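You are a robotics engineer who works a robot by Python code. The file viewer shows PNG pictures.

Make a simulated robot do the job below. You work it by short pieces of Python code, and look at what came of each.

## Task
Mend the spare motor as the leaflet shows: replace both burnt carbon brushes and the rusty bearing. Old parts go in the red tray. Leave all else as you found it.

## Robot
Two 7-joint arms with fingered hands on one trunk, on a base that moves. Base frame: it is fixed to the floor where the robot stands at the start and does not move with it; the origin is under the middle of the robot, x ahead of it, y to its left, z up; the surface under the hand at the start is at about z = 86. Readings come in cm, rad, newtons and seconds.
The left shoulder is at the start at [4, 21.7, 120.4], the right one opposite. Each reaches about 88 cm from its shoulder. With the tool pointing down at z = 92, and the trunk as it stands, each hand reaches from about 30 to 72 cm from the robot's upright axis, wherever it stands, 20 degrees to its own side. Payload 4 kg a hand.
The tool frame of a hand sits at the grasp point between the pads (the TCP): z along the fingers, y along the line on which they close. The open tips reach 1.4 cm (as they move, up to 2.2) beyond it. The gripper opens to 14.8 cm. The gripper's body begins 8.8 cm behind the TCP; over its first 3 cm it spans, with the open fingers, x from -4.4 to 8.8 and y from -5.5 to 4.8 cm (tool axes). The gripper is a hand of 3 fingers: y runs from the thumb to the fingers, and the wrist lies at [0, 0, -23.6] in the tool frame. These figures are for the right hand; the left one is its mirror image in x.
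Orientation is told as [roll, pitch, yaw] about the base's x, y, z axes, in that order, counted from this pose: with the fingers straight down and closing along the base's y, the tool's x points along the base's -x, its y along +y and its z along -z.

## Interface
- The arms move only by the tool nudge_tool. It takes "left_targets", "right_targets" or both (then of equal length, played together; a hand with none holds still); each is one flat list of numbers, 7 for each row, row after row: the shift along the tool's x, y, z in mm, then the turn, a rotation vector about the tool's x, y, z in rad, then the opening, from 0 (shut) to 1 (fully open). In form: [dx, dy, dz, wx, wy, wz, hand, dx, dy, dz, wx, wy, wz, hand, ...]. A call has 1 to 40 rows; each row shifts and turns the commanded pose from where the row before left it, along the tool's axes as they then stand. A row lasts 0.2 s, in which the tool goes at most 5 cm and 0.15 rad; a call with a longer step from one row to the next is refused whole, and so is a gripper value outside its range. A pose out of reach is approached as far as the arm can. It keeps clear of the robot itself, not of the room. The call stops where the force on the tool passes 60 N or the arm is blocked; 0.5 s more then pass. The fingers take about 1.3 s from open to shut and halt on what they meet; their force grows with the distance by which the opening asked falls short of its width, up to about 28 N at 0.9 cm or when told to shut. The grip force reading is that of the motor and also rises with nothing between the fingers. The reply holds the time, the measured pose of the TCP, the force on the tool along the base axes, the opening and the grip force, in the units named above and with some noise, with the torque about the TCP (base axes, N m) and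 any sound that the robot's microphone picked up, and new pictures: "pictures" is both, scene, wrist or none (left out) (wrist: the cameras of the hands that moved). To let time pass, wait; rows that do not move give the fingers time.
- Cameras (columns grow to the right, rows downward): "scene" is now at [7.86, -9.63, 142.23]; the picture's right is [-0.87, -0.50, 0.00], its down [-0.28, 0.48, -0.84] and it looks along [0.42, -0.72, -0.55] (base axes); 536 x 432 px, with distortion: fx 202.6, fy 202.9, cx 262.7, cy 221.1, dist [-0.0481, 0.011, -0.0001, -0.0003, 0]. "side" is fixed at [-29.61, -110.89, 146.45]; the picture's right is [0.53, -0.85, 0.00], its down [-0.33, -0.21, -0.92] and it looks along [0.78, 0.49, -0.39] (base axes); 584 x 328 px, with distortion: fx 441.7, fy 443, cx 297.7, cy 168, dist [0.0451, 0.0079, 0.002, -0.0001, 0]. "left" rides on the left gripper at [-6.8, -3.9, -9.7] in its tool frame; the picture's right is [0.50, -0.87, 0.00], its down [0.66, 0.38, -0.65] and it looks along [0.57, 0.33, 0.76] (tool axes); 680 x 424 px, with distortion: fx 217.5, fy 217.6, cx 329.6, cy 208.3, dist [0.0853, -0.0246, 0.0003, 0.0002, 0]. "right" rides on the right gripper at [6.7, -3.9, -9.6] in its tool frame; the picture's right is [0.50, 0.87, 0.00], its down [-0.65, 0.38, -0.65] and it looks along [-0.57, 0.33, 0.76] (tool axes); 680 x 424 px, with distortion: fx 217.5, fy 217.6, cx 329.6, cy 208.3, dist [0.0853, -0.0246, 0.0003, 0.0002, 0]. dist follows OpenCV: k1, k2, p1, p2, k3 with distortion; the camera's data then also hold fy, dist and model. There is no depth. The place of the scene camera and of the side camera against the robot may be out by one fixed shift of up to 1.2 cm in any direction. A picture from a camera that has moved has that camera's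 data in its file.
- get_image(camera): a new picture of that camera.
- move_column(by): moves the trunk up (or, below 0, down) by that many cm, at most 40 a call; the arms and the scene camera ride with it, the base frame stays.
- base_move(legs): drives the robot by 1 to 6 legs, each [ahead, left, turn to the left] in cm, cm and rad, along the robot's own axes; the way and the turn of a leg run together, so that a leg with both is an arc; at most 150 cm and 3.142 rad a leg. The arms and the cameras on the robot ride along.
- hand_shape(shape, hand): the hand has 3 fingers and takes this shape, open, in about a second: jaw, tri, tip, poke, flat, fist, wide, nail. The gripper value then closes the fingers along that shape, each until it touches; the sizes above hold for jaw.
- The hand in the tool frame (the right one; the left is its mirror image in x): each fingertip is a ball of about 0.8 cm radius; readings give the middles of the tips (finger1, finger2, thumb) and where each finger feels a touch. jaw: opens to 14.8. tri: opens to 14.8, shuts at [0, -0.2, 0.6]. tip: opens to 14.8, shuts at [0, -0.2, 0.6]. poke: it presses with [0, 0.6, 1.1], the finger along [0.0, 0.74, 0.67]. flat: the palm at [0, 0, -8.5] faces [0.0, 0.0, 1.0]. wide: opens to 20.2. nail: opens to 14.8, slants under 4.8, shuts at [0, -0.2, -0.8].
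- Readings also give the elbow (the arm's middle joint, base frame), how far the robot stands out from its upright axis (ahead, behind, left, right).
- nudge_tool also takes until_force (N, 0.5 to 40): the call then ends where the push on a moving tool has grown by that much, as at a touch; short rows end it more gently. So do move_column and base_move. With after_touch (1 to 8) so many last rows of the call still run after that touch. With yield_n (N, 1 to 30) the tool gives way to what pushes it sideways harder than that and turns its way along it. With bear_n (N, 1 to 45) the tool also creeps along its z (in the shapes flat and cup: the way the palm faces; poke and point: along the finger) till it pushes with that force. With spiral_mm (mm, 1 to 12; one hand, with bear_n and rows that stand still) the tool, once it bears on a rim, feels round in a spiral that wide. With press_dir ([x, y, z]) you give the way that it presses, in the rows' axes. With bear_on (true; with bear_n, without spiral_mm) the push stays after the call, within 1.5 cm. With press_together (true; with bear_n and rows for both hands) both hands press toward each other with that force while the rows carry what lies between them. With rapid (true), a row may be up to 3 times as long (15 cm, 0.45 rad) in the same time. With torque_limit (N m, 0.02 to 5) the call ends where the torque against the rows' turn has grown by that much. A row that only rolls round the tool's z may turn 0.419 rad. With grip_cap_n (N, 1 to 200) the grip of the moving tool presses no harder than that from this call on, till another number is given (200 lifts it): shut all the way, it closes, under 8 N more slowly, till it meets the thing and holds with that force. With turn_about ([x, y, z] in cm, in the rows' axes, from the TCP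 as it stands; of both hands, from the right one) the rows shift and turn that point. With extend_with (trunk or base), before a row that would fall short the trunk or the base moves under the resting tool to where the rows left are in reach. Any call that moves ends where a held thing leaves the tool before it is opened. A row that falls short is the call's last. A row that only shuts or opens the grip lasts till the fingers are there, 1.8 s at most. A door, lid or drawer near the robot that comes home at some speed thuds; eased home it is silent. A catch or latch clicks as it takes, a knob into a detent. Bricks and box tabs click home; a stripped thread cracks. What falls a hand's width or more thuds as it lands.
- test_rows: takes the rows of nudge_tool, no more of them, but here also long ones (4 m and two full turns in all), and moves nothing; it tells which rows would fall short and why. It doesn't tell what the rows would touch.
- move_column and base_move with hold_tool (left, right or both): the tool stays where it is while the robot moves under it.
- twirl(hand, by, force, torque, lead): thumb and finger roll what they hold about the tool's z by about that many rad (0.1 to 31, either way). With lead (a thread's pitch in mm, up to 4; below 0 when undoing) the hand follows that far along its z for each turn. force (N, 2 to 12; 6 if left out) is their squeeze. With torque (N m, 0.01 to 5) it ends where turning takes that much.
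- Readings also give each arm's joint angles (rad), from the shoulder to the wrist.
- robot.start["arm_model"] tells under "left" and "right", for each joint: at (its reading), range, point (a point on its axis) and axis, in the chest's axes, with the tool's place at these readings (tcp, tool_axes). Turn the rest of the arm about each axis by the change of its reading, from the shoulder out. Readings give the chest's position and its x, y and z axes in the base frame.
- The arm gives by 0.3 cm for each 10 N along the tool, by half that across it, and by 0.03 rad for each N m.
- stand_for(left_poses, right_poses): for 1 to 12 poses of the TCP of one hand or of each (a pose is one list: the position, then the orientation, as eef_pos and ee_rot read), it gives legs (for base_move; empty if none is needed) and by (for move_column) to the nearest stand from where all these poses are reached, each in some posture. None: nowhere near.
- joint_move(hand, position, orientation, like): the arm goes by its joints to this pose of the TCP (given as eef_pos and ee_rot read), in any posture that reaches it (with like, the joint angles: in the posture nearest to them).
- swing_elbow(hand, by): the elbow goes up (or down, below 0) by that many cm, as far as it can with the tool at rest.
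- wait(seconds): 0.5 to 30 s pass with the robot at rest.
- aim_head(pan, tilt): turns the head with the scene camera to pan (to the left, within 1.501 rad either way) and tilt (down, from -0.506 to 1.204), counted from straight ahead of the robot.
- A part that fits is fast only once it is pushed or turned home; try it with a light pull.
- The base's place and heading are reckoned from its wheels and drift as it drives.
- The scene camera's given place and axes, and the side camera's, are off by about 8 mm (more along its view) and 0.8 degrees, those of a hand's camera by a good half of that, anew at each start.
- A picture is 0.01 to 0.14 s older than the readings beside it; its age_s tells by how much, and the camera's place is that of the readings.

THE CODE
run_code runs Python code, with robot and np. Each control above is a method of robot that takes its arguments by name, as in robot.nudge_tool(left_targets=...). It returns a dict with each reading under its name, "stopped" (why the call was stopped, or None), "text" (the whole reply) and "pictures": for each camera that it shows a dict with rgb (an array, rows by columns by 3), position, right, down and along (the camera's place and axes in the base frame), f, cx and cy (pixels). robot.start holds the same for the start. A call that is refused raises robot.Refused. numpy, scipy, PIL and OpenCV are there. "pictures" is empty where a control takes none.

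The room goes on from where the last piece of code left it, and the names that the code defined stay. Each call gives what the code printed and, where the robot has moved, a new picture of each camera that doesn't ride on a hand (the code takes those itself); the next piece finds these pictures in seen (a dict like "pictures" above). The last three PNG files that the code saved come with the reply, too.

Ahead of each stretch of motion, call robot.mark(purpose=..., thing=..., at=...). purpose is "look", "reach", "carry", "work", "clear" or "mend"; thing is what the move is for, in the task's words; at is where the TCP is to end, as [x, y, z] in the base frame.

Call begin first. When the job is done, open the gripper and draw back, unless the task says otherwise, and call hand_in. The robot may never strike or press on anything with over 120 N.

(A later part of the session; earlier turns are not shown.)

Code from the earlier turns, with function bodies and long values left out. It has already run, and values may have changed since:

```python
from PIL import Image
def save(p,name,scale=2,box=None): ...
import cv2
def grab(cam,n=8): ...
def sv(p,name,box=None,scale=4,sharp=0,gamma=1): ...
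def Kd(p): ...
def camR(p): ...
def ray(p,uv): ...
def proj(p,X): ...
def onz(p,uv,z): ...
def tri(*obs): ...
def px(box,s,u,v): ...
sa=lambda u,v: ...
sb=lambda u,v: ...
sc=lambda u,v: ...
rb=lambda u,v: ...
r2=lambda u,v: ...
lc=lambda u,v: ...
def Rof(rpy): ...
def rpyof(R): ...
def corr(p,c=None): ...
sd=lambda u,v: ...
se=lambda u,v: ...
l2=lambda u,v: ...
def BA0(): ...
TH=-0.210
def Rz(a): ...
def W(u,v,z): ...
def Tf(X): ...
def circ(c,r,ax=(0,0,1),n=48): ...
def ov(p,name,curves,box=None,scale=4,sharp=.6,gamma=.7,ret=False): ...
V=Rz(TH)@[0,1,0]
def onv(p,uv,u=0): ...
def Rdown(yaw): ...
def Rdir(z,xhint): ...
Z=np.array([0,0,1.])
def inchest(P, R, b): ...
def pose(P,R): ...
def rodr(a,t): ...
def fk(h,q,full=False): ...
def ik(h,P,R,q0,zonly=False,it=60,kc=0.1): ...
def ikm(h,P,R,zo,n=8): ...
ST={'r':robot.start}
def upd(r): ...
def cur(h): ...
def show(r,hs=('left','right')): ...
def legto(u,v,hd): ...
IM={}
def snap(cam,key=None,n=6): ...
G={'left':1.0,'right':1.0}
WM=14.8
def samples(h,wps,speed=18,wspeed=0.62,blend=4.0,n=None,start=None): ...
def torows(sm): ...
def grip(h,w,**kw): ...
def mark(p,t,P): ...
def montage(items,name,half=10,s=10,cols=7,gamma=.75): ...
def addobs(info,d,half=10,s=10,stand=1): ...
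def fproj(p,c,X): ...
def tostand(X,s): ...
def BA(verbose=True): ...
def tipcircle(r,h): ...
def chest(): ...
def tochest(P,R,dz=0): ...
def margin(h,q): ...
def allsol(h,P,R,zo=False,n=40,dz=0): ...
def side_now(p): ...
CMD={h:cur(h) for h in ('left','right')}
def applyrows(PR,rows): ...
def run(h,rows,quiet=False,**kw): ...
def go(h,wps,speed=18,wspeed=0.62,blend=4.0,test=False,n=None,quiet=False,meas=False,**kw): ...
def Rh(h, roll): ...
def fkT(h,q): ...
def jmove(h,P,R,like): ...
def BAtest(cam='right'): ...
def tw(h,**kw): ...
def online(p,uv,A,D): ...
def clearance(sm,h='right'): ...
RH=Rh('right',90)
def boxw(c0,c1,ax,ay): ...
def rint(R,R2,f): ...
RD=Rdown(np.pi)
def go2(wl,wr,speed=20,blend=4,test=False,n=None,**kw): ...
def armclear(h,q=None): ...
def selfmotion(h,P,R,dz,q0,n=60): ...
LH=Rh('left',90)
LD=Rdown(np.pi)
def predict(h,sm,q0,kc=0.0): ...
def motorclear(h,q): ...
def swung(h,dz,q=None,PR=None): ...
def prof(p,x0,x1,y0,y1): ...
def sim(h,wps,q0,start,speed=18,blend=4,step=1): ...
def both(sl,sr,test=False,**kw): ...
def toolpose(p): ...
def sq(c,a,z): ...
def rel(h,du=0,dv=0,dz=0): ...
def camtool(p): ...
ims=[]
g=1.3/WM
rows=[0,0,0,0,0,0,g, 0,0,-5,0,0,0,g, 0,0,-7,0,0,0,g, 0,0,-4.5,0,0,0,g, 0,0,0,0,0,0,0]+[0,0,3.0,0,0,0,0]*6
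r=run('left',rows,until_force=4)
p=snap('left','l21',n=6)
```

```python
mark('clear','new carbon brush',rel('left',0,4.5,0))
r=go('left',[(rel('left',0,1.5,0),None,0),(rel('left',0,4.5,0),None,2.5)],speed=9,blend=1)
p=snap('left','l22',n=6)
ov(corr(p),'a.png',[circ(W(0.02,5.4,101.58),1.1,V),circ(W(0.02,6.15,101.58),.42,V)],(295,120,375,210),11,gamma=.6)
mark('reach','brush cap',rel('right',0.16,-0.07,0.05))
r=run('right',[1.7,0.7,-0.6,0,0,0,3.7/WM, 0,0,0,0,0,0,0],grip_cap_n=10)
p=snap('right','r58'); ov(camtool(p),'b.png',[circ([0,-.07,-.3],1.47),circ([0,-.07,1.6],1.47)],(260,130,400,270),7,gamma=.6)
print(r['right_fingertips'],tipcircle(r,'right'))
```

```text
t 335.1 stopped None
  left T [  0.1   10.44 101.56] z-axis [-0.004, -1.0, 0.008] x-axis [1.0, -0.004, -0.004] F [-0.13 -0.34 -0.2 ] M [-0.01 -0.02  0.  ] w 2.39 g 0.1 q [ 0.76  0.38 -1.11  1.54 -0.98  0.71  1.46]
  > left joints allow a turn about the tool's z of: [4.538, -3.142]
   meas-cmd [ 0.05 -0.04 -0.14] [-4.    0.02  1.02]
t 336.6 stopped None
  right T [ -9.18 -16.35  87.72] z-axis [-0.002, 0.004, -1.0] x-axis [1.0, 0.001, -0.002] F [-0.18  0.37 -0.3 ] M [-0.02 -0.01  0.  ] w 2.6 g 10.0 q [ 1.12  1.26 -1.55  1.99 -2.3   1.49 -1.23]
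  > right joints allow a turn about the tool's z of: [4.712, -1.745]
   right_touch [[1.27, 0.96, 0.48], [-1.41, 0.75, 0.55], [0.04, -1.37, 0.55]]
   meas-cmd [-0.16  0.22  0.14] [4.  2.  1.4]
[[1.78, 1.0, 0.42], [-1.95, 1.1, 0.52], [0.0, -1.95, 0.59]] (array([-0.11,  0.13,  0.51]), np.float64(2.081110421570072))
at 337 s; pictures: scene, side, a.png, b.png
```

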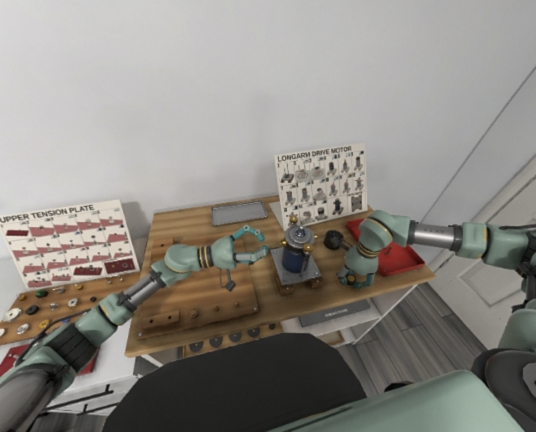

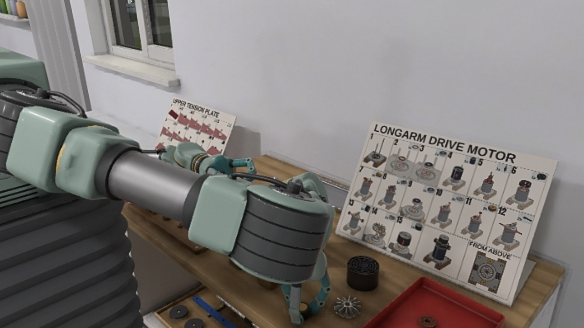

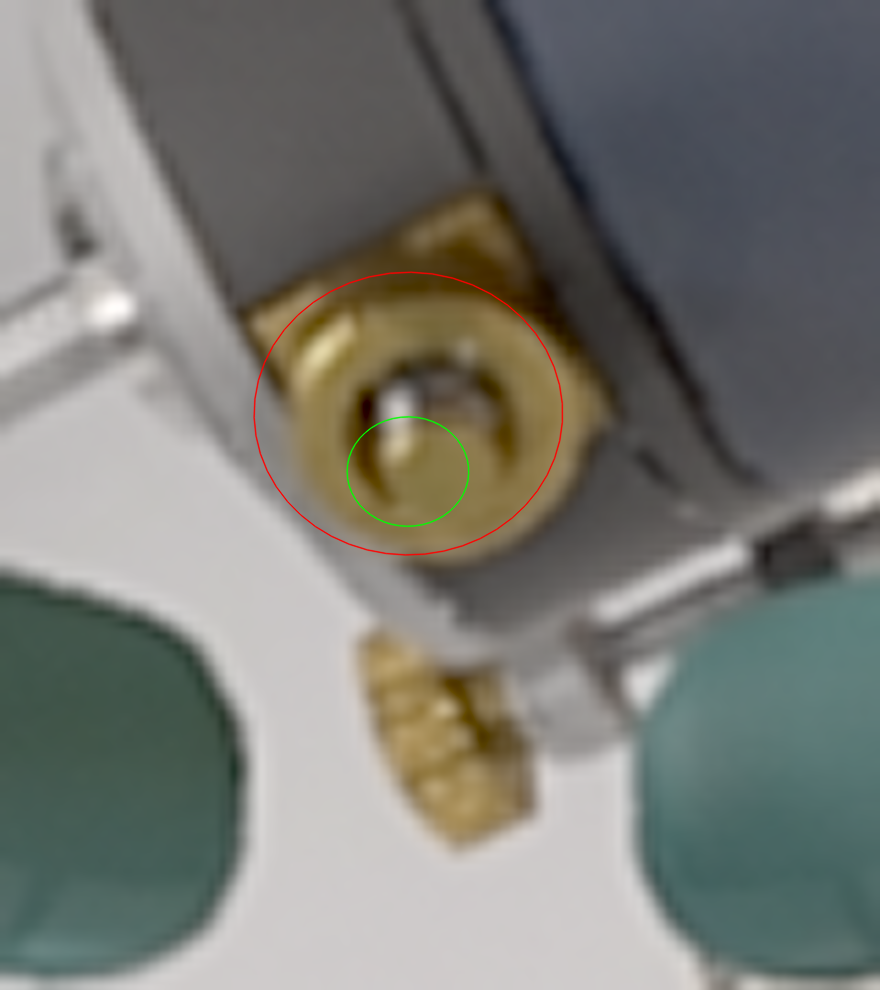

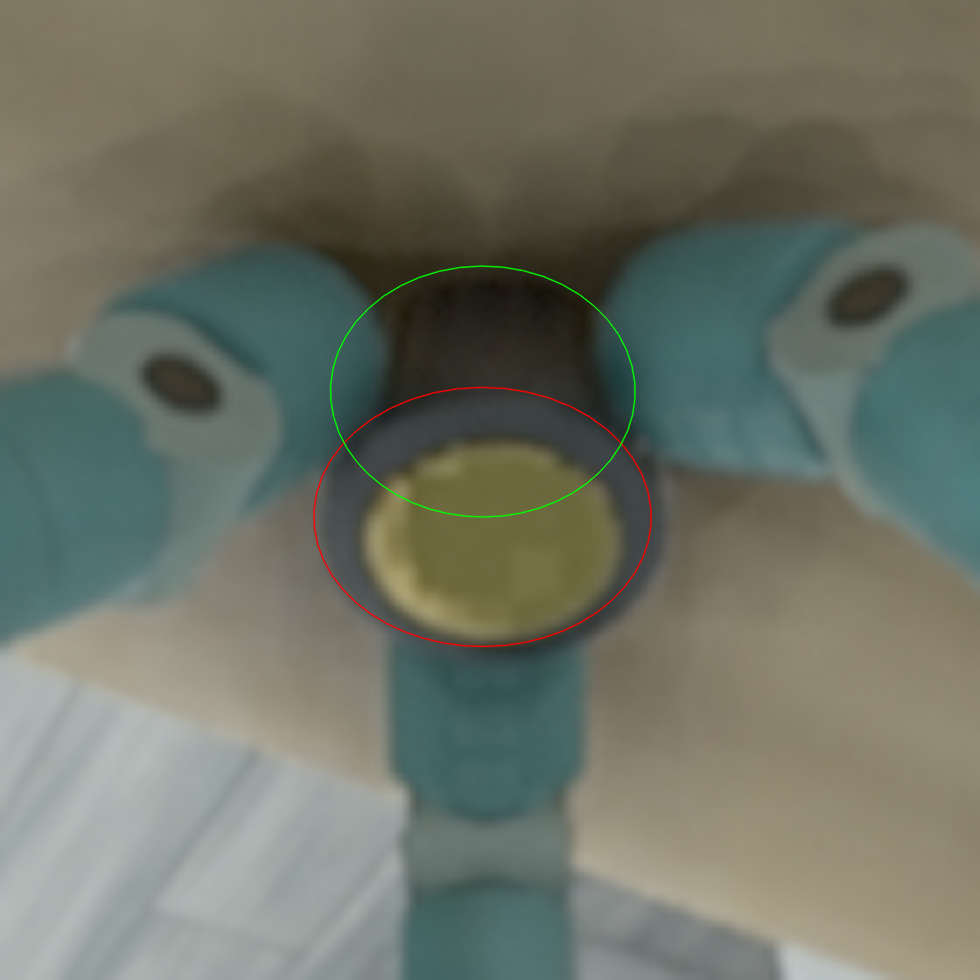

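```python
P0=CMD['right'][0]
wr=[(P0+Z*6.5,RD),(W(-6,-14,100),rint(RD,RH,.5)),(W(0.1,-10.8,101.65),RH),(W(0.2,-8.7,101.65),RH)]
sm,qs=sim('right',wr,ST['r']['right_joint angles'],(*CMD['right'],0),step=2)
go('right',wr,test=True)
def rollsim(h,P,R,q0,ang,step=3):
    n=int(abs(ang)/.4)+1
    sm=[(P,R@Rz(ang*i/n),0) for i in range(n+1)]; qs=predict(h,sm,q0)
    for i in list(range(0,n,step))+[n]: print(round(ang*i/n,2),np.round(qs[i],2),*motorclear(h,qs[i]))
    return qs[-1]
print('roll'); q=predict('right',[sm[-1],(W(0,-7,101.65),RH,0)],qs[-1])[-1]; rollsim('right',W(0,-7,101.65),RH,q,5.3)
wl=[(W(3.5,17,101.5),rint(LH,LD,.4),7),(W(6.91,24.09,97.5),LD,4.4),(W(6.91,24.09,92.4),LD),(W(6.91,24.09,89),LD)]
sml,qsl=sim('left',wl,ST['r']['left_joint angles'],(*CMD['left'],1),step=2)
LH2=Rh('left',25)
wl2=[(W(6.91,24.09,95),LD),(W(4,18,100),rint(LD,LH2,.5)),(W(0.1,10.8,101.6),LH2),(W(0,7,101.6),LH2)]
sml2,qsl2=sim('left',wl2,qsl[-1],sml[-1],step=2)
rollsim('left',W(0,7,101.6),LH2,qsl2[-1],5.6)
```

```text
[ -9.02 -16.57  87.58] [ 1.12  1.26 -1.55  1.99 -2.3   1.49 -1.23] [-30.19 -32.59 120.83] 17.9
[ -9.   -16.56  92.02] [ 1.21  1.29 -1.52  2.02 -2.26  1.61 -1.29] [-30.63 -32.98 122.38] 19.9
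[ -8.36 -16.01  95.37] [ 1.24  1.35 -1.46  1.96 -2.03  1.56 -1.43] [-32.25 -33.64 123.53] 24.2
[ -7.44 -15.23  97.18] [ 1.2   1.38 -1.4   1.83 -1.72  1.47 -1.64] [-33.31 -33.96 123.71] 28.2
[ -6.52 -14.44  98.98] [ 1.16  1.38 -1.37  1.67 -1.43  1.47 -1.87] [-33.38 -33.94 123.35] 31.3
[ -5.19 -13.58 100.21] [ 1.1   1.33 -1.35  1.5  -1.19  1.53 -2.11] [-32.17 -33.46 122.1 ] 33.3
[ -3.34 -12.6  100.72] [ 1.02  1.24 -1.34  1.29 -1.01  1.67 -2.34] [-29.76 -32.21 119.72] 34.3
[ -1.48 -11.63 101.22] [ 0.96  1.11 -1.32  1.06 -0.9   1.88 -2.56] [-26.88 -30.13 116.66] 33.6
[  0.12 -10.17 101.65] [ 0.92  0.99 -1.3   0.88 -0.85  2.08 -2.72] [-24.31 -27.55 113.73] 31.2
[  0.2   -8.7  101.65] [ 0.91  0.99 -1.29  0.95 -0.81  1.99 -2.66] [-24.6  -27.7  113.66] 30.5
17 every row is in reach
right fingertips at the last pose, as now bent (base frame): [[40.8, -69.5, 100.7], [37.1, -68.7, 100.6], [39.0, -69.0, 103.6]]
roll
0.0 [ 0.89  1.01 -1.28  1.04 -0.76  1.89 -2.61] [-25.1  -27.99 113.62] 29.7
1.14 [ 1.    1.02 -1.5   1.04 -0.63  1.88 -1.54] [-24.28 -28.16 115.25] 29.8
2.27 [ 1.13  1.01 -1.75  1.04 -0.51  1.88 -0.49] [-23.26 -28.1  116.95] 29.8
3.41 [ 1.26  0.99 -2.02  1.04 -0.37  1.91  0.53] [-21.92 -27.73 118.75] 29.7
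4.54 [ 1.39  0.94 -2.32  1.04 -0.22  1.96  1.53] [-20.11 -26.81 120.69] 29.4
5.3 [ 1.46  0.89 -2.51  1.04 -0.13  2.02  2.18] [-18.8  -25.92 121.79] 29.1
[  0.05  10.48 101.7 ] [ 0.76  0.38 -1.11  1.54 -0.98  0.71  1.46] [-17.76  55.66 102.34] 34.5
[  0.9   12.09 101.65] [ 0.91  0.45 -1.25  1.59 -1.06  0.65  1.68] [-15.34  58.02 106.52] 35.4
[  2.21  14.56 101.57] [ 1.16  0.51 -1.46  1.64 -1.2   0.63  1.98] [-12.32  59.99 113.54] 36.6
[  3.45  16.92 101.36] [ 1.37  0.51 -1.64  1.65 -1.34  0.71  2.19] [-10.26  59.85 119.91] 37.1
[  4.37  18.82 100.47] [ 1.54  0.45 -1.79  1.62 -1.45  0.84  2.32] [ -8.78  57.83 124.82] 36.2
[ 5.24 20.62 99.46] [ 1.65  0.35 -1.91  1.56 -1.52  0.99  2.37] [ -7.69  54.53 128.63] 34.3
[ 6.11 22.42 98.44] [ 1.73  0.23 -2.02  1.47 -1.56  1.15  2.36] [ -7.01  50.22 131.3 ] 31.7
[ 6.86 23.98 96.65] [ 1.76  0.1  -2.13  1.36 -1.59  1.28  2.33] [ -6.67  45.78 131.91] 28.5
[ 6.91 24.09 90.51] [ 1.64  0.07 -2.17  1.29 -1.63  1.21  2.36] [ -6.28  44.63 127.65] 25.7
[ 6.91 24.09 89.  ] [ 1.61  0.06 -2.18  1.26 -1.64  1.19  2.36] [ -6.27  44.38 126.53] 25.2
[ 6.91 24.09 89.  ] [ 1.61  0.06 -2.18  1.26 -1.64  1.19  2.36] [ -6.27  44.38 126.53] 25.2
[ 6.88 24.03 93.53] [ 1.7   0.08 -2.15  1.32 -1.61  1.25  2.34] [ -6.41  45.18 129.75] 27.0
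[ 6.27 22.74 96.11] [ 1.69  0.16 -2.05  1.31 -1.5   1.26  2.31] [ -6.52  47.71 129.58] 30.1
[ 5.48 21.11 97.45] [ 1.62  0.23 -1.94  1.3  -1.37  1.24  2.31] [ -6.75  50.45 127.51] 32.7
[ 4.7  19.47 98.79] [ 1.54  0.31 -1.82  1.3  -1.26  1.2   2.33] [ -7.27  52.97 124.91] 34.8
[ 3.87 17.78 99.96] [ 1.44  0.37 -1.71  1.34 -1.14  1.12  2.38] [ -8.16  55.16 121.72] 36.1
[  2.85  15.88 100.47] [ 1.31  0.42 -1.6   1.39 -1.03  1.    2.43] [ -9.52  56.77 117.65] 36.4
[  1.8   13.95 100.9 ] [ 1.15  0.44 -1.48  1.45 -0.91  0.85  2.47] [-11.46  57.66 113.06] 36.1
[  0.76  12.01 101.33] [ 0.98  0.44 -1.35  1.5  -0.79  0.71  2.47] [-14.1   57.56 108.02] 35.5
[  0.04   8.58 101.6 ] [ 0.86  0.37 -1.28  1.51 -0.73  0.6   2.47] [-15.63  55.1  104.5 ] 32.6
[  0.    7.  101.6] [ 0.87  0.33 -1.29  1.49 -0.73  0.57  2.48] [-15.24  53.82 104.41] 31.0
0.0 [ 0.87  0.33 -1.29  1.49 -0.73  0.57  2.48] [-15.24  53.82 104.41] 31.0
1.2 [ 0.76  0.29 -1.1   1.49 -1.08  0.69  1.46] [-17.33  52.48 101.57] 31.0
2.4 [ 0.68  0.25 -0.96  1.49 -1.28  0.8   0.34] [-18.86  51.1   99.73] 31.0
3.6 [ 0.64  0.21 -0.88  1.49 -1.4   0.88 -0.84] [-19.81  50.05  98.67] 31.0
4.8 [ 0.61  0.19 -0.82  1.49 -1.47  0.92 -2.03] [-20.39  49.35  98.08] 31.0
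5.6 [ 0.6   0.18 -0.8   1.49 -1.49  0.95 -2.83] [-20.64  49.02  97.83] 31.0
at 337 s; pictures: scene, side
```

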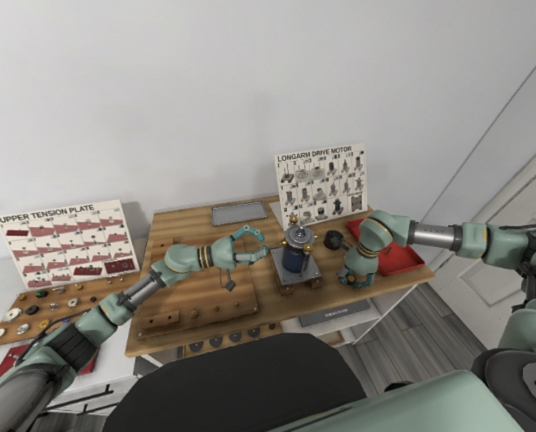

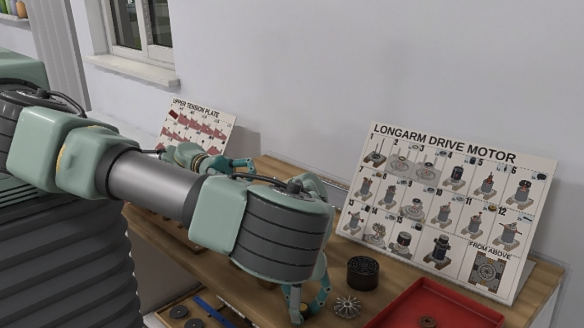

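```python
mark('reach','brush cap',W(6.91,24.09,89.0))
r=upd(robot.hand_shape(shape='tip',hand='left')); G['left']=1.0
P0=CMD['right'][0]
wr=[(P0+Z*6.5,RD),(W(-6,-14,100),rint(RD,RH,.5)),(W(0.25,-10.8,101.7),RH),(W(0.3,-8.7,101.7),RH)]
sr=samples('right',wr,18,.62,4,start=(P0+Z*.6,RD,0)); sr=[(P0,CMD['right'][1],0)]+sr
wl=[(W(3.5,17,101.5),rint(LH,LD,.4),7),(W(6.91,24.09,97.5),LD,4.4),(W(6.91,24.09,92.4),LD)]
sl=samples('left',wl,18,.62,4,n=len(sr)-1,start=(*CMD['left'],1.0)); sr+=[sr[-1]]
mark('carry','brush cap',W(0.05,-7.0,101.7))
r=both(sl,sr)
p=snap('right','r59',n=8); print(r['right_fingertips'],tipcircle(r,'right'))
pc=corr(p); P,R=cur('right')
ov(pc,'a.png',[circ(W(0.02,-5.4,101.66),1.1,V),circ(P+R@[-.07,.08,1.65],1.47,V),circ(P+R@[-.07,.08,-.3],1.47,V)],(270,125,390,245),8,gamma=.6)
p=snap('left','l23'); ov(corr(p),'b.png',[circ(W(6.91,24.09,89.2),1.47,Z),circ(W(6.91,24.09,87.3),1.47,Z)],(265,110,405,250),7,gamma=.6)
```

```text
t 341.8 stopped None
  left T [ 7.09 24.13 92.29] z-axis [0.002, -0.007, -1.0] x-axis [1.0, -0.006, 0.002] F [-0.08 -0.12  0.4 ] M [ 0.04 -0.04  0.04] w 4.33 g 0.1 q [ 1.69  0.09 -2.16  1.34 -1.63  1.22  2.37]
  right T [  0.    -8.8  101.78] z-axis [0.001, 1.0, 0.006] x-axis [1.0, -0.001, -0.004] F [-0.06 -0.22  0.6 ] M [-0.03  0.03  0.02] w 2.71 g 10.0 q [ 0.9   1.02 -1.28  1.   -0.79  1.96 -2.64]
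  > left joints allow a turn about the tool's z of: [5.236, -0.698]
  > right joints allow a turn about the tool's z of: [6.109, -0.349]
   right_touch [[1.35, 0.91, 0.5], [-1.41, 0.84, 0.41], [0.07, -1.33, 0.56]]
   meas-cmd left [ 0.18  0.04 -0.11]
   meas-cmd right [-0.3  -0.1   0.08]
[[1.78, 1.0, 0.42], [-1.95, 1.1, 0.52], [-0.01, -1.88, 0.56]] (array([-0.11,  0.18,  0.5 ]), np.float64(2.0597730950475657))
at 342 s; pictures: scene, side, a.png, b.png
```

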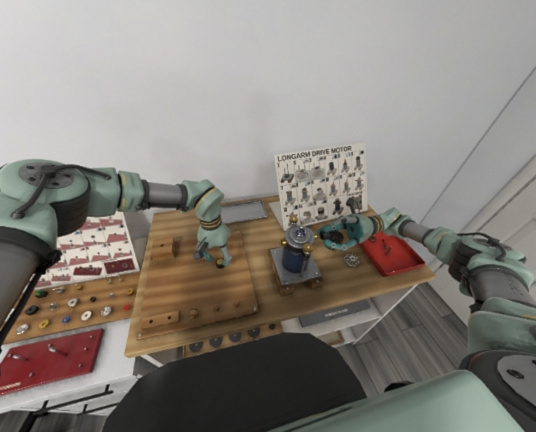

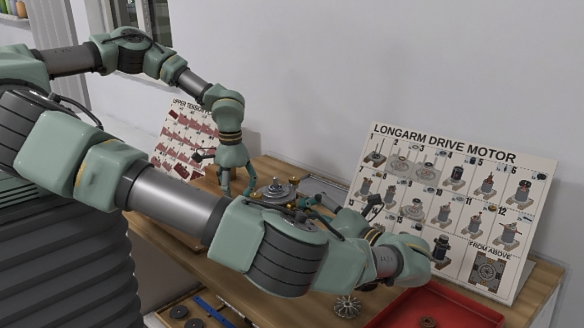

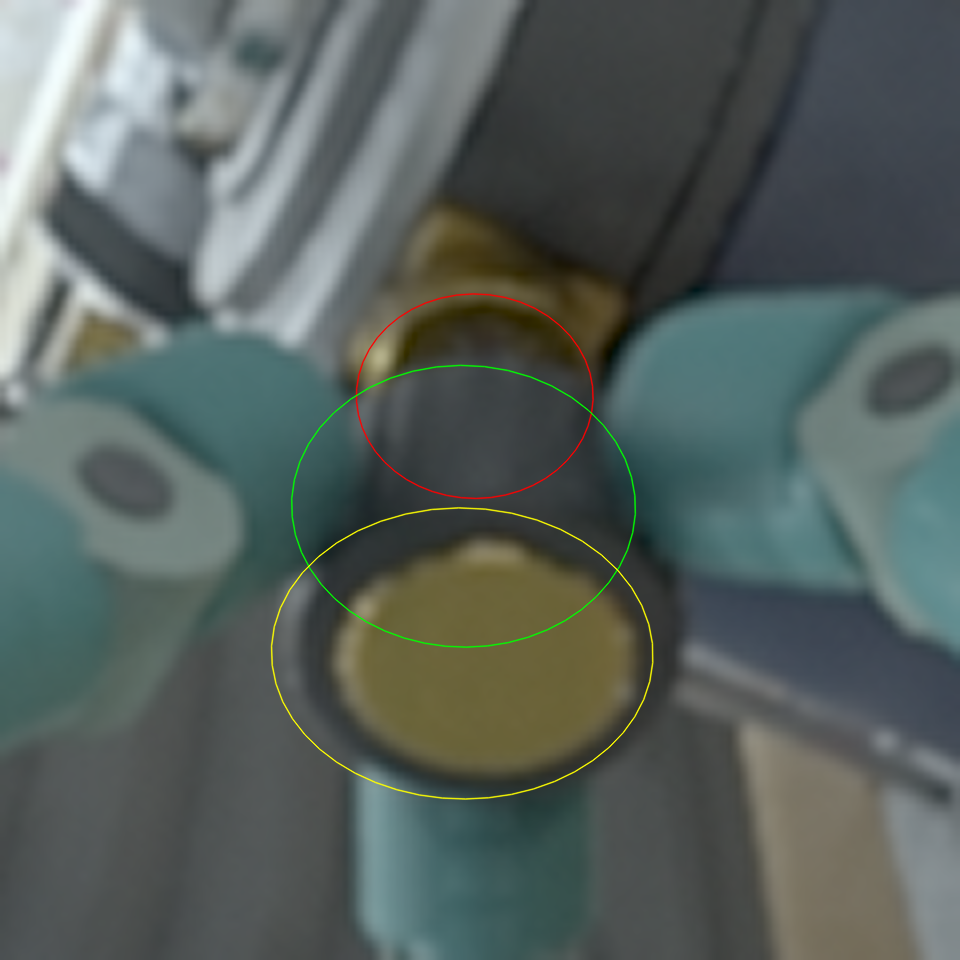

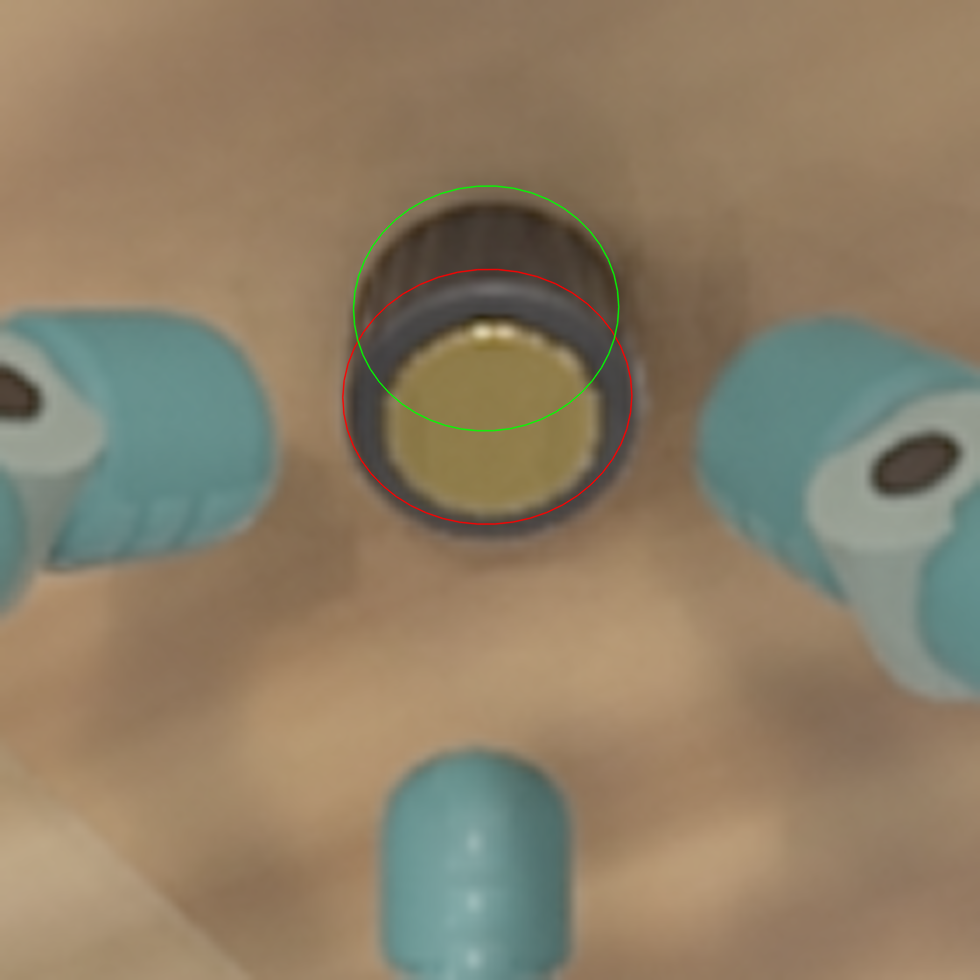

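```python
mark('work','brush cap',W(0.05,-6.25,101.75))
r=go('right',[(rel('right',0.02,2.5,0),None)],speed=1.6,until_force=3)
p=snap('right','r60',n=8); print(r['right_fingertips'])
sv(p,'a.png',(270,125,390,245),8,sharp=.6,gamma=.6)
for k in ('r11','r12','r13','r14','r15','r16'):
    st=IM[k]['st']; print(k,Tf(st['right_eef_pos']),st['right_gripper_width'],np.round(st['right_joint angles'],2),st['time_s'])
```

```text
t 344.3 stopped None
  right T [  0.01  -6.23 101.7 ] z-axis [0.002, 1.0, 0.006] x-axis [1.0, -0.002, -0.004] F [ 1.12 -1.91  0.7 ] M [ 0.04 -0.    0.01] w 2.73 g 10.2 q [ 0.88  1.02 -1.25  1.11 -0.73  1.82 -2.56]
  > right joints allow a turn about the tool's z of: [6.109, -0.524]
   right_touch [[1.28, 0.87, 0.58], [-1.48, 0.8, 0.51], [-0.08, -1.38, 0.48]]
   meas-cmd [-0.31 -0.03  0.  ] [ 6.21  4.   -1.61]
[[1.83, 1.16, 0.53], [-1.95, 1.1, 0.52], [-0.01, -1.88, 0.56]]
r11 [ -1.61 -22.08  87.51] 4.43 [-1.04  2.15  0.44  1.68 -1.59  1.04  1.47] 36.8
r12 [ -0.06 -13.05 101.58] 14.29 [ 1.13  1.1  -1.5   0.98 -0.74  2.09  2.04] 45.4
r13 [  0.1   -6.18 101.79] 2.8 [ 1.1   1.13 -1.47  1.27 -0.57  1.72  2.24] 49.0
r14 [  0.07  -6.24 101.81] 3.8 [ 1.01  1.12 -1.3   1.26 -0.65  1.73  2.29] 83.4
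r15 [ -0.    -7.11 101.59] 2.77 [ 0.57  0.92 -0.41  1.24 -1.22  1.95 -2.69] 107.2
r16 [  0.   -11.49 101.69] 2.73 [ 0.65  0.96 -0.48  1.06 -1.29  2.15 -2.88] 108.7
at 344 s; pictures: scene, side, a.png
```

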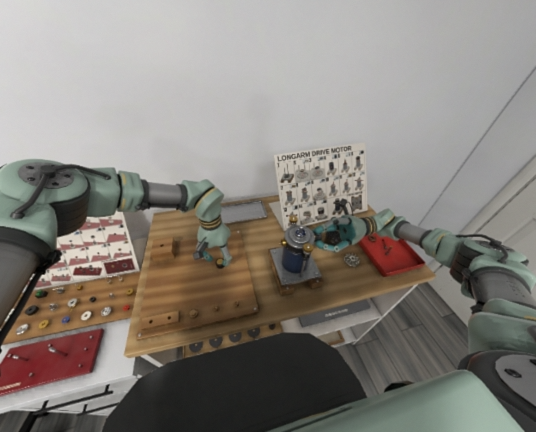

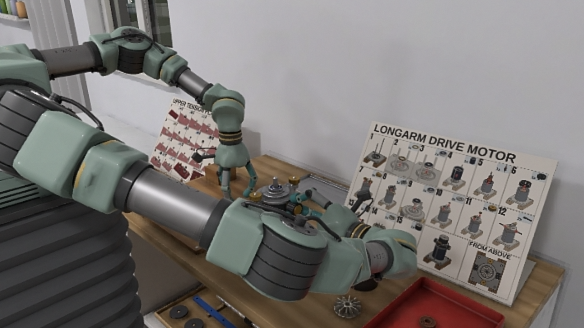

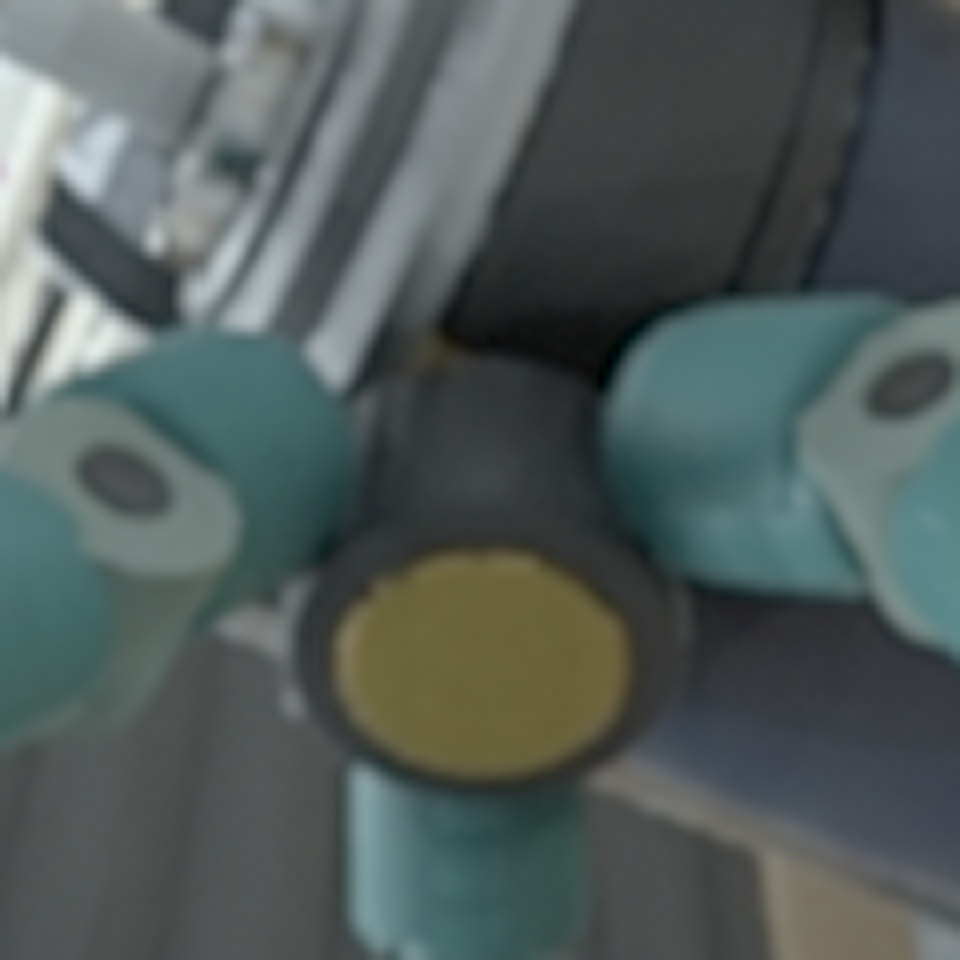

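```python
def rollrows(ang,g,step=.4):
    n=int(np.ceil(abs(ang)/step+1.2)); w=np.minimum(1,np.minimum(np.arange(1,n+1),np.arange(n,0,-1))/2.2); w=w/w.sum()*ang
    return [float(x) for a in w for x in (0,0,0,0,0,a,g)]
def discfit(p,box=(290,170,370,240)):
    a=p['rgbf'][box[1]:box[3],box[0]:box[2]]; a=cv2.resize(a,None,fx=8,fy=8,interpolation=cv2.INTER_CUBIC)
    m=a[...,0]+a[...,1]-2*a[...,2]; th=np.percentile(m,92)*.5
    n,lab,st,ce=cv2.connectedComponentsWithStats((m>th).astype(np.uint8)); i=1+np.argmax(st[1:,4])
    return np.round(px(box,8,*ce[i]),2),np.round(st[i,2:4]/8,2),round(np.sqrt(st[i,4]/np.pi)/4,2)
for k in('r13','r14','r15','r16','r58','r59','r60'): print(k,discfit(IM[k]))
rows=rollrows(5.0,0,.33)
print(robot.test_rows(right_targets=rows)['text'])
r=run('right',rows,bear_n=4,yield_n=5,torque_limit=0.2,turn_about=[-0.09,0.13,0])
print(r['text'][-600:])
p=snap('right','r61',n=8); print(r['right_fingertips'],discfit(p))
sv(p,'a.png',(270,125,390,245),8,sharp=.6,gamma=.6)
```

```text
r13 (array([326.14, 204.07]), array([36., 29.]), np.float64(31.89))
r14 (array([324.99, 205.06]), array([36.12, 29.62]), np.float64(32.03))
r15 (array([328.78, 202.35]), array([36.62, 29.25]), np.float64(32.5))
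r16 (array([328.66, 202.35]), array([36.88, 28.88]), np.float64(32.37))
r58 (array([329.58, 206.9 ]), array([36.5 , 28.12]), np.float64(31.84))
r59 (array([330.36, 206.9 ]), array([37.12, 28.5 ]), np.float64(31.88))
r60 (array([329.89, 207.45]), array([36.25, 27.62]), np.float64(31.58))
every row is in reach
right fingertips at the last pose, as now bent (base frame): [[41.1, -67.0, 103.2], [40.1, -66.8, 99.6], [37.8, -66.3, 102.3]]
t 348.2 stopped None
  right T [ -0.05  -5.99 101.71] z-axis [-0.003, 1.0, 0.004] x-axis [0.287, -0.003, 0.958] F [ 0.73 -3.42  0.2 ] M [-0.03 -0.05  0.  ] w 2.77 g 10.1 q [ 1.35  0.99 -2.15  1.12 -0.28  1.85  2.1 ]
  > right joints allow a turn about the tool's z of: [1.047, -5.585]
   right_touch [[1.23, 0.93, 0.49], [-1.47, 0.79, 0.51], [-0.12, -1.4, 0.55]]
   meas-cmd [0. 0. 0.] [0. 0. 0.]
tips: [[1.79, 0.99, 0.5], [-1.95, 1.1, 0.52], [-0.01, -1.88, 0.56]]
right_touch: [[1.23, 0.93, 0.49], [-1.47, 0.79, 0.51], [-0.12, -1.4, 0.55]]
right_joint angles: [1.351, 0.993, -2.155, 1.122, -0.279, 1.848, 2.101]
right_elbow: [13.53, -83.76, 120.27]
right joints allow a turn about the tool's z of: [1.047, -5.585]
trunk travel left (down, up): [-43.7, 6.9]
robot x, y, heading: [-0.77, -28.6, -0.208]
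stands out: [60.5, 27.6, 29.8, 59.5]
chest position: [0.23, -29.33, 126.59]
chest axes: [[0.9783, -0.2071, -0.005], [0.2071, 0.9783, 0.0024], [0.0043, -0.0034, 1.0]]
head pan, tilt: [-0.25, 0.75]
[[1.79, 0.99, 0.5], [-1.95, 1.1, 0.52], [-0.01, -1.88, 0.56]] (array([329.6 , 208.01]), array([36.25, 28.75]), np.float64(32.0))
at 348 s; pictures: scene, side, a.png
```

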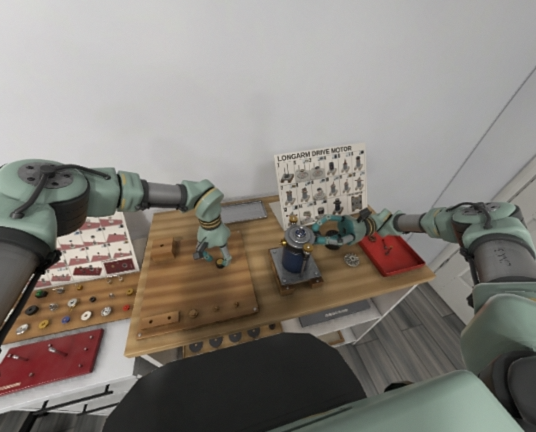

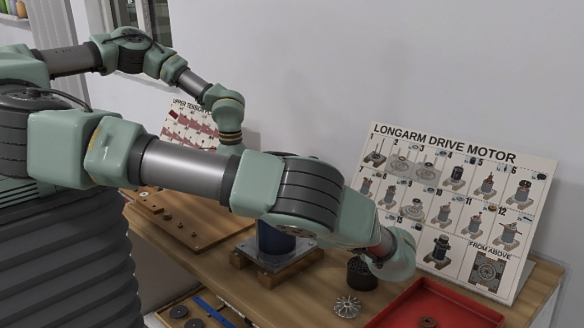

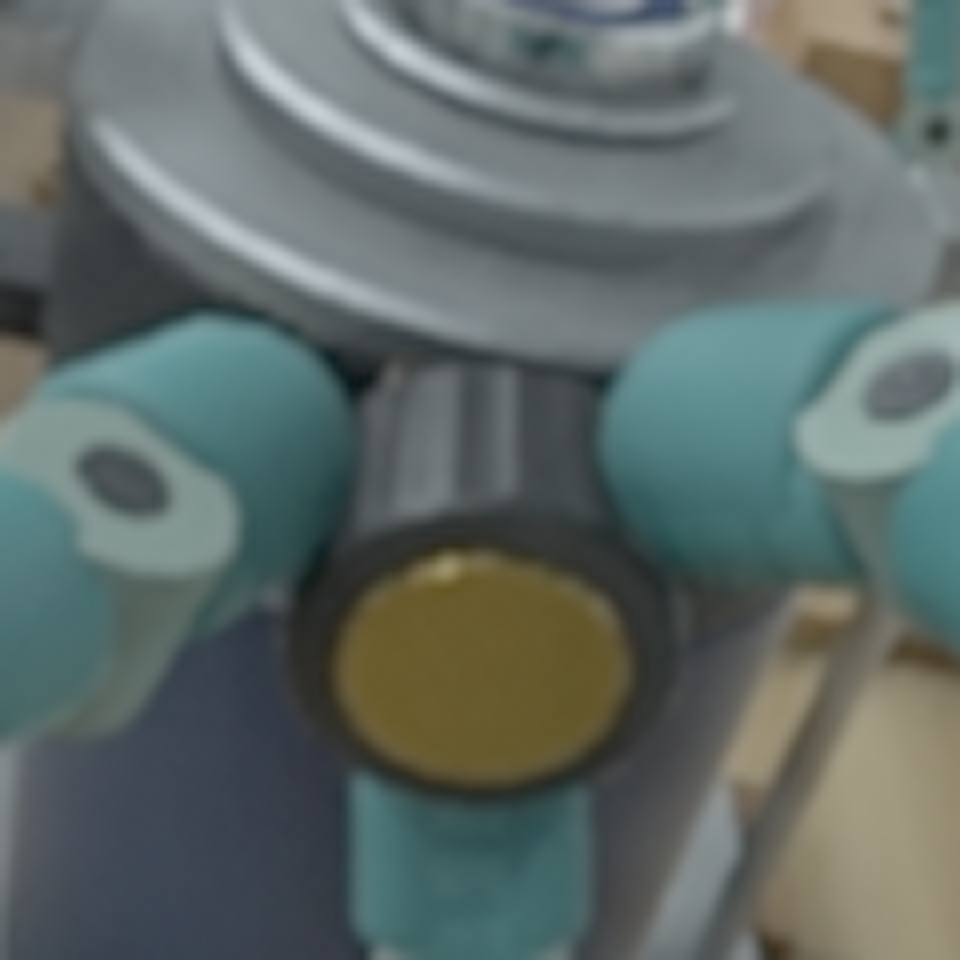

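```python
def rewind(h,ang,w=3.9,back=1.0):
    rows=[0,0,-back,0,0,0,w/WM]+rollrows(-ang,w/WM,.41)+[0,0,0,0,0,0,0]
    return run(h,rows,grip_cap_n=12)
r=rewind('right',5.0); tc=tipcircle(r,'right')[0]; print(tc)
p=snap('right','r62',n=4); print(discfit(p))
sv(p,'a.png',(270,125,390,245),8,sharp=.6,gamma=.6)
```

```text
t 352.7 stopped None
  right T [ -0.1   -6.02 101.7 ] z-axis [-0.002, 1.0, 0.005] x-axis [1.0, 0.002, -0.006] F [-0.22  0.06  0.  ] M [-0.05 -0.01  0.03] w 2.72 g 8.6 q [ 0.76  1.   -1.03  1.13 -0.86  1.84 -2.48]
  > right joints allow a turn about the tool's z of: [6.109, -0.524]
   right_touch [[1.47, 0.92, 0.65], [-1.31, 0.73, 0.59], [0.04, -1.37, 0.48]]
   meas-cmd [-0.05  0.07 -0.01] [ 0.84  2.85 -0.58]
[0.12 0.05 0.59]
(array([331.38, 206.5 ]), array([36.62, 28.5 ]), np.float64(32.06))
at 353 s; pictures: scene, side, a.png
```

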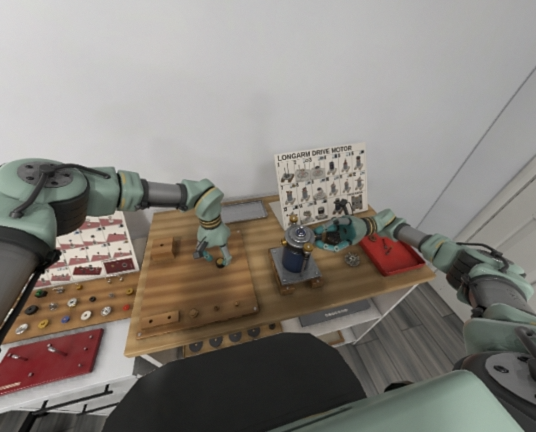

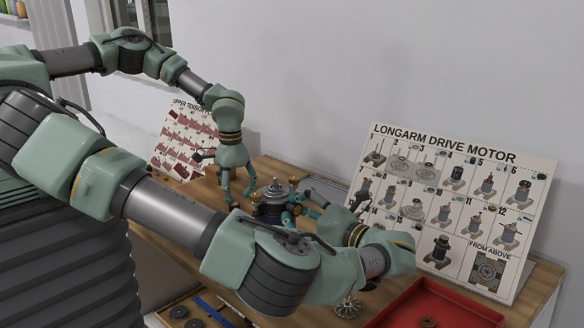

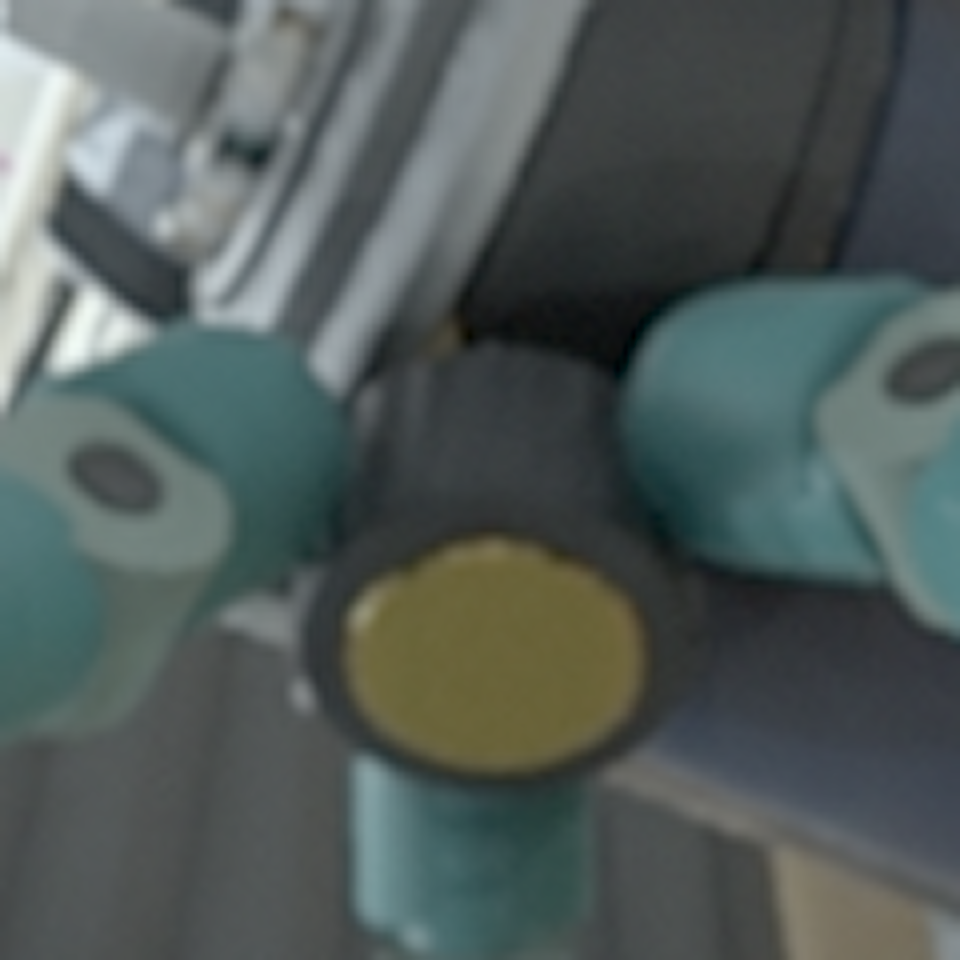

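```python
ims=[]
for k in ('r13','r14','r61'):
    p=IM[k]; P,R=toolpose(p); print(k,Tf(P),np.round(R[:,0]@Rz(TH),3),np.round(R[:,2]@Rz(TH),3))
    pt=camtool(p); f=lambda X:(np.array(X)-P)@R
    cs=[f(circ(W(0,0,103.3),4.4,Z)),f(circ(W(0,0,103.8),3.1,Z)),f(circ(W(0,0,104),2.0,Z)),f(circ(W(0.02,-6.43,101.66),1.08,V))]
    ims.append(ov(pt,None,cs,(280,115,380,235),5.5,ret=True,gamma=.6))
Image.fromarray(np.hstack(ims)).save('a.png')
ims=[]
for k in ('r15','r60','r62'):
    p=IM[k]; P,R=toolpose(p); print(k,Tf(P),np.round(R[:,0]@Rz(TH),3),np.round(R[:,2]@Rz(TH),3))
    pt=camtool(p); f=lambda X:(np.array(X)-P)@R
    cs=[f(circ(W(0,0,103.3),4.4,Z)),f(circ(W(0,0,103.8),3.1,Z)),f(circ(W(0,0,104),2.0,Z)),f(circ(W(0.02,-6.43,101.66),1.08,V))]
    ims.append(ov(pt,None,cs,(280,115,380,235),5.5,ret=True,gamma=.6))
Image.fromarray(np.hstack(ims)).save('b.png')
```

```text
r13 [  0.1   -6.18 101.79] [-0. -0.  1.] [0. 1. 0.]
r14 [  0.07  -6.24 101.81] [-0.01  0.    1.  ] [-0.  1. -0.]
r61 [ -0.05  -5.99 101.71] [ 0.29 -0.    0.96] [-0.  1.  0.]
r15 [ -0.    -7.11 101.59] [ 0.86 -0.    0.51] [0. 1. 0.]
r60 [  0.01  -6.23 101.7 ] [ 1. -0. -0.] [0.   1.   0.01]
r62 [ -0.1   -6.02 101.7 ] [ 1.    0.   -0.01] [-0.    1.    0.01]
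at 353 s; pictures: a.png, b.png
```

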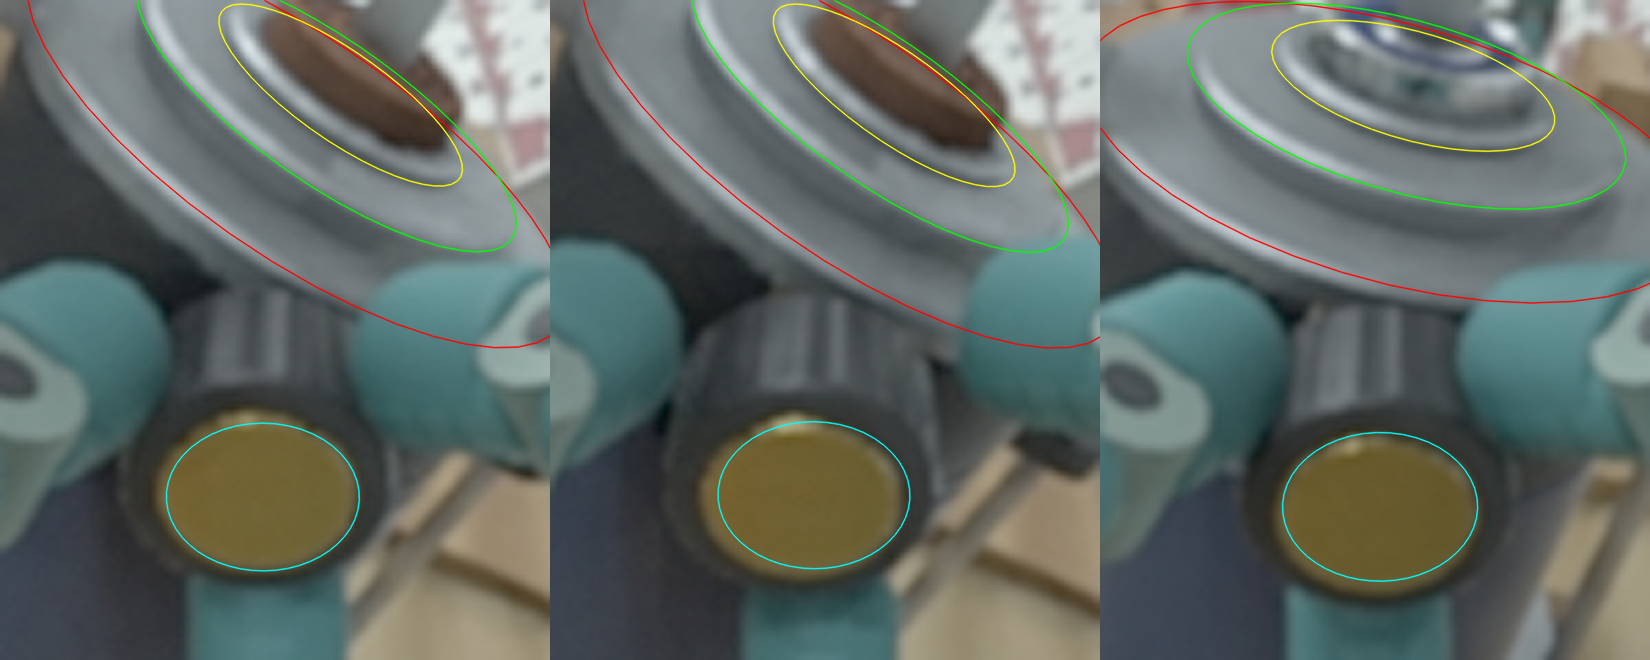

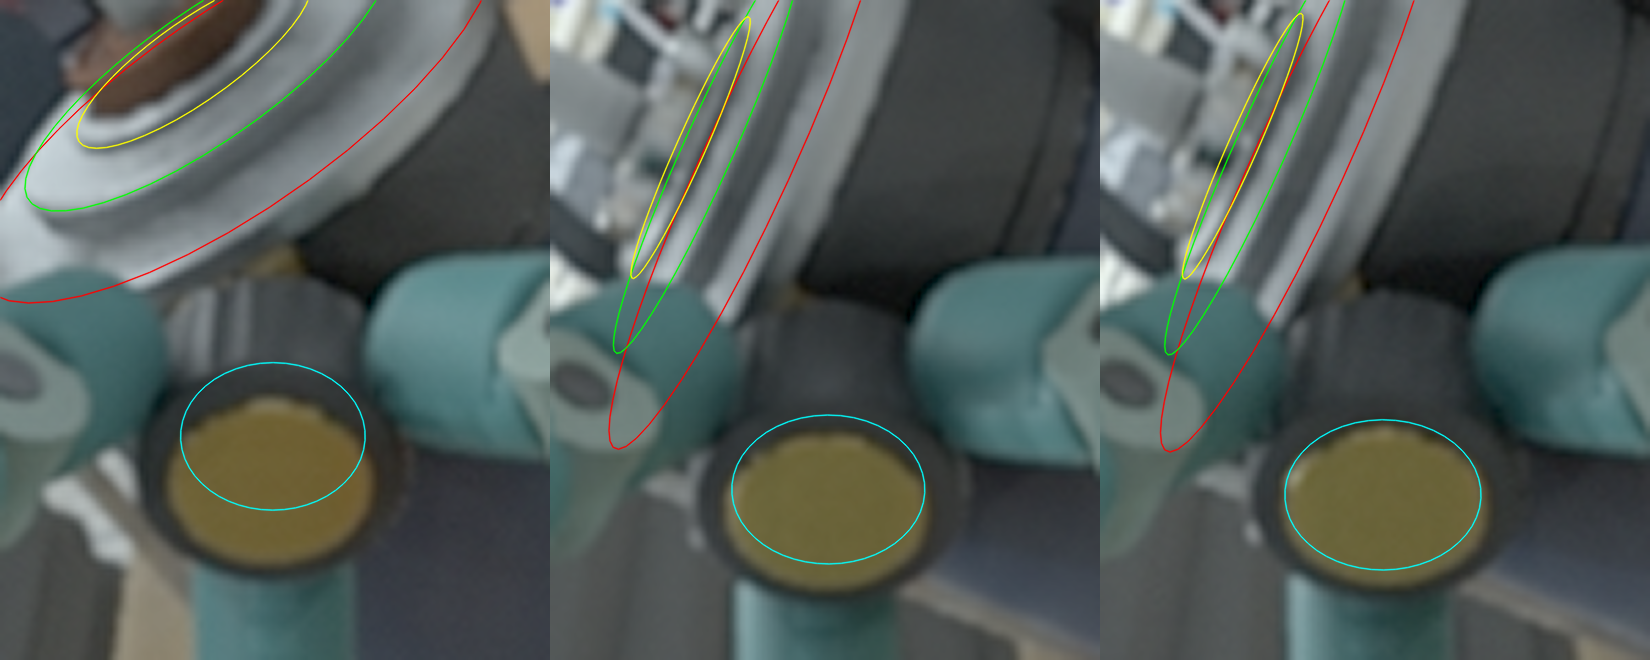

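```python
r=run('right',rollrows(5.2,0,.33),bear_n=5,yield_n=5,torque_limit=0.2,turn_about=[0.1,0.05,0])
p=snap('right','r63',n=8); print(r['right_fingertips'],discfit(p))
def capview(keys,name,h='right'):
    ims=[]; s=-1 if h=='right' else 1
    for k in keys:
        p=IM[k]; P,R=toolpose(p); print(k,Tf(P),np.round(R[:,0]@Rz(TH),3),discfit(p,(290,170,375,240)))
        pt=camtool(p); f=lambda X:(np.array(X)-P)@R
        cs=[f(circ(W(0,0,103.3),4.4,Z)),f(circ(W(0,0,103.8),3.1,Z)),f(circ(W(0,0,104),2.0,Z)),f(circ(W(0.02,s*6.43,101.66),1.08,V))]
        ims.append(ov(pt,None,cs,(280,115,380,235),5.5,ret=True,gamma=.6))
    Image.fromarray(np.hstack(ims)).save(name)
capview(['r13','r61','r63'],'a.png')
```

```text
t 356.7 stopped None
  right T [ -0.12  -5.87 101.59] z-axis [-0.0, 1.0, 0.001] x-axis [0.468, -0.001, 0.884] F [ 0.47 -6.03 -0.7 ] M [-0.11 -0.09 -0.03] w 2.64 g 11.8 q [ 1.25  1.03 -1.94  1.14 -0.37  1.79  2.4 ]
  > right joints allow a turn about the tool's z of: [0.873, -5.76]
   right_touch [[1.5, 0.9, 0.62], [-1.29, 0.96, 0.81], [-0.1, -1.42, 0.42]]
   meas-cmd [0. 0. 0.] [0. 0. 0.]
[[1.89, 1.13, 0.6], [-1.75, 1.12, 0.44], [-0.02, -1.86, 0.53]] (array([332.26, 206.95]), array([37.12, 28.75]), np.float64(32.53))
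r13 [  0.1   -6.18 101.79] [-0. -0.  1.] (array([326.14, 204.07]), array([36., 29.]), np.float64(31.92))
r61 [ -0.05  -5.99 101.71] [ 0.29 -0.    0.96] (array([329.61, 208.01]), array([36.38, 28.75]), np.float64(32.03))
r63 [ -0.12  -5.87 101.59] [ 0.47 -0.    0.88] (array([332.26, 206.95]), array([37.12, 28.75]), np.float64(32.54))
at 357 s; pictures: scene, side, a.png
```

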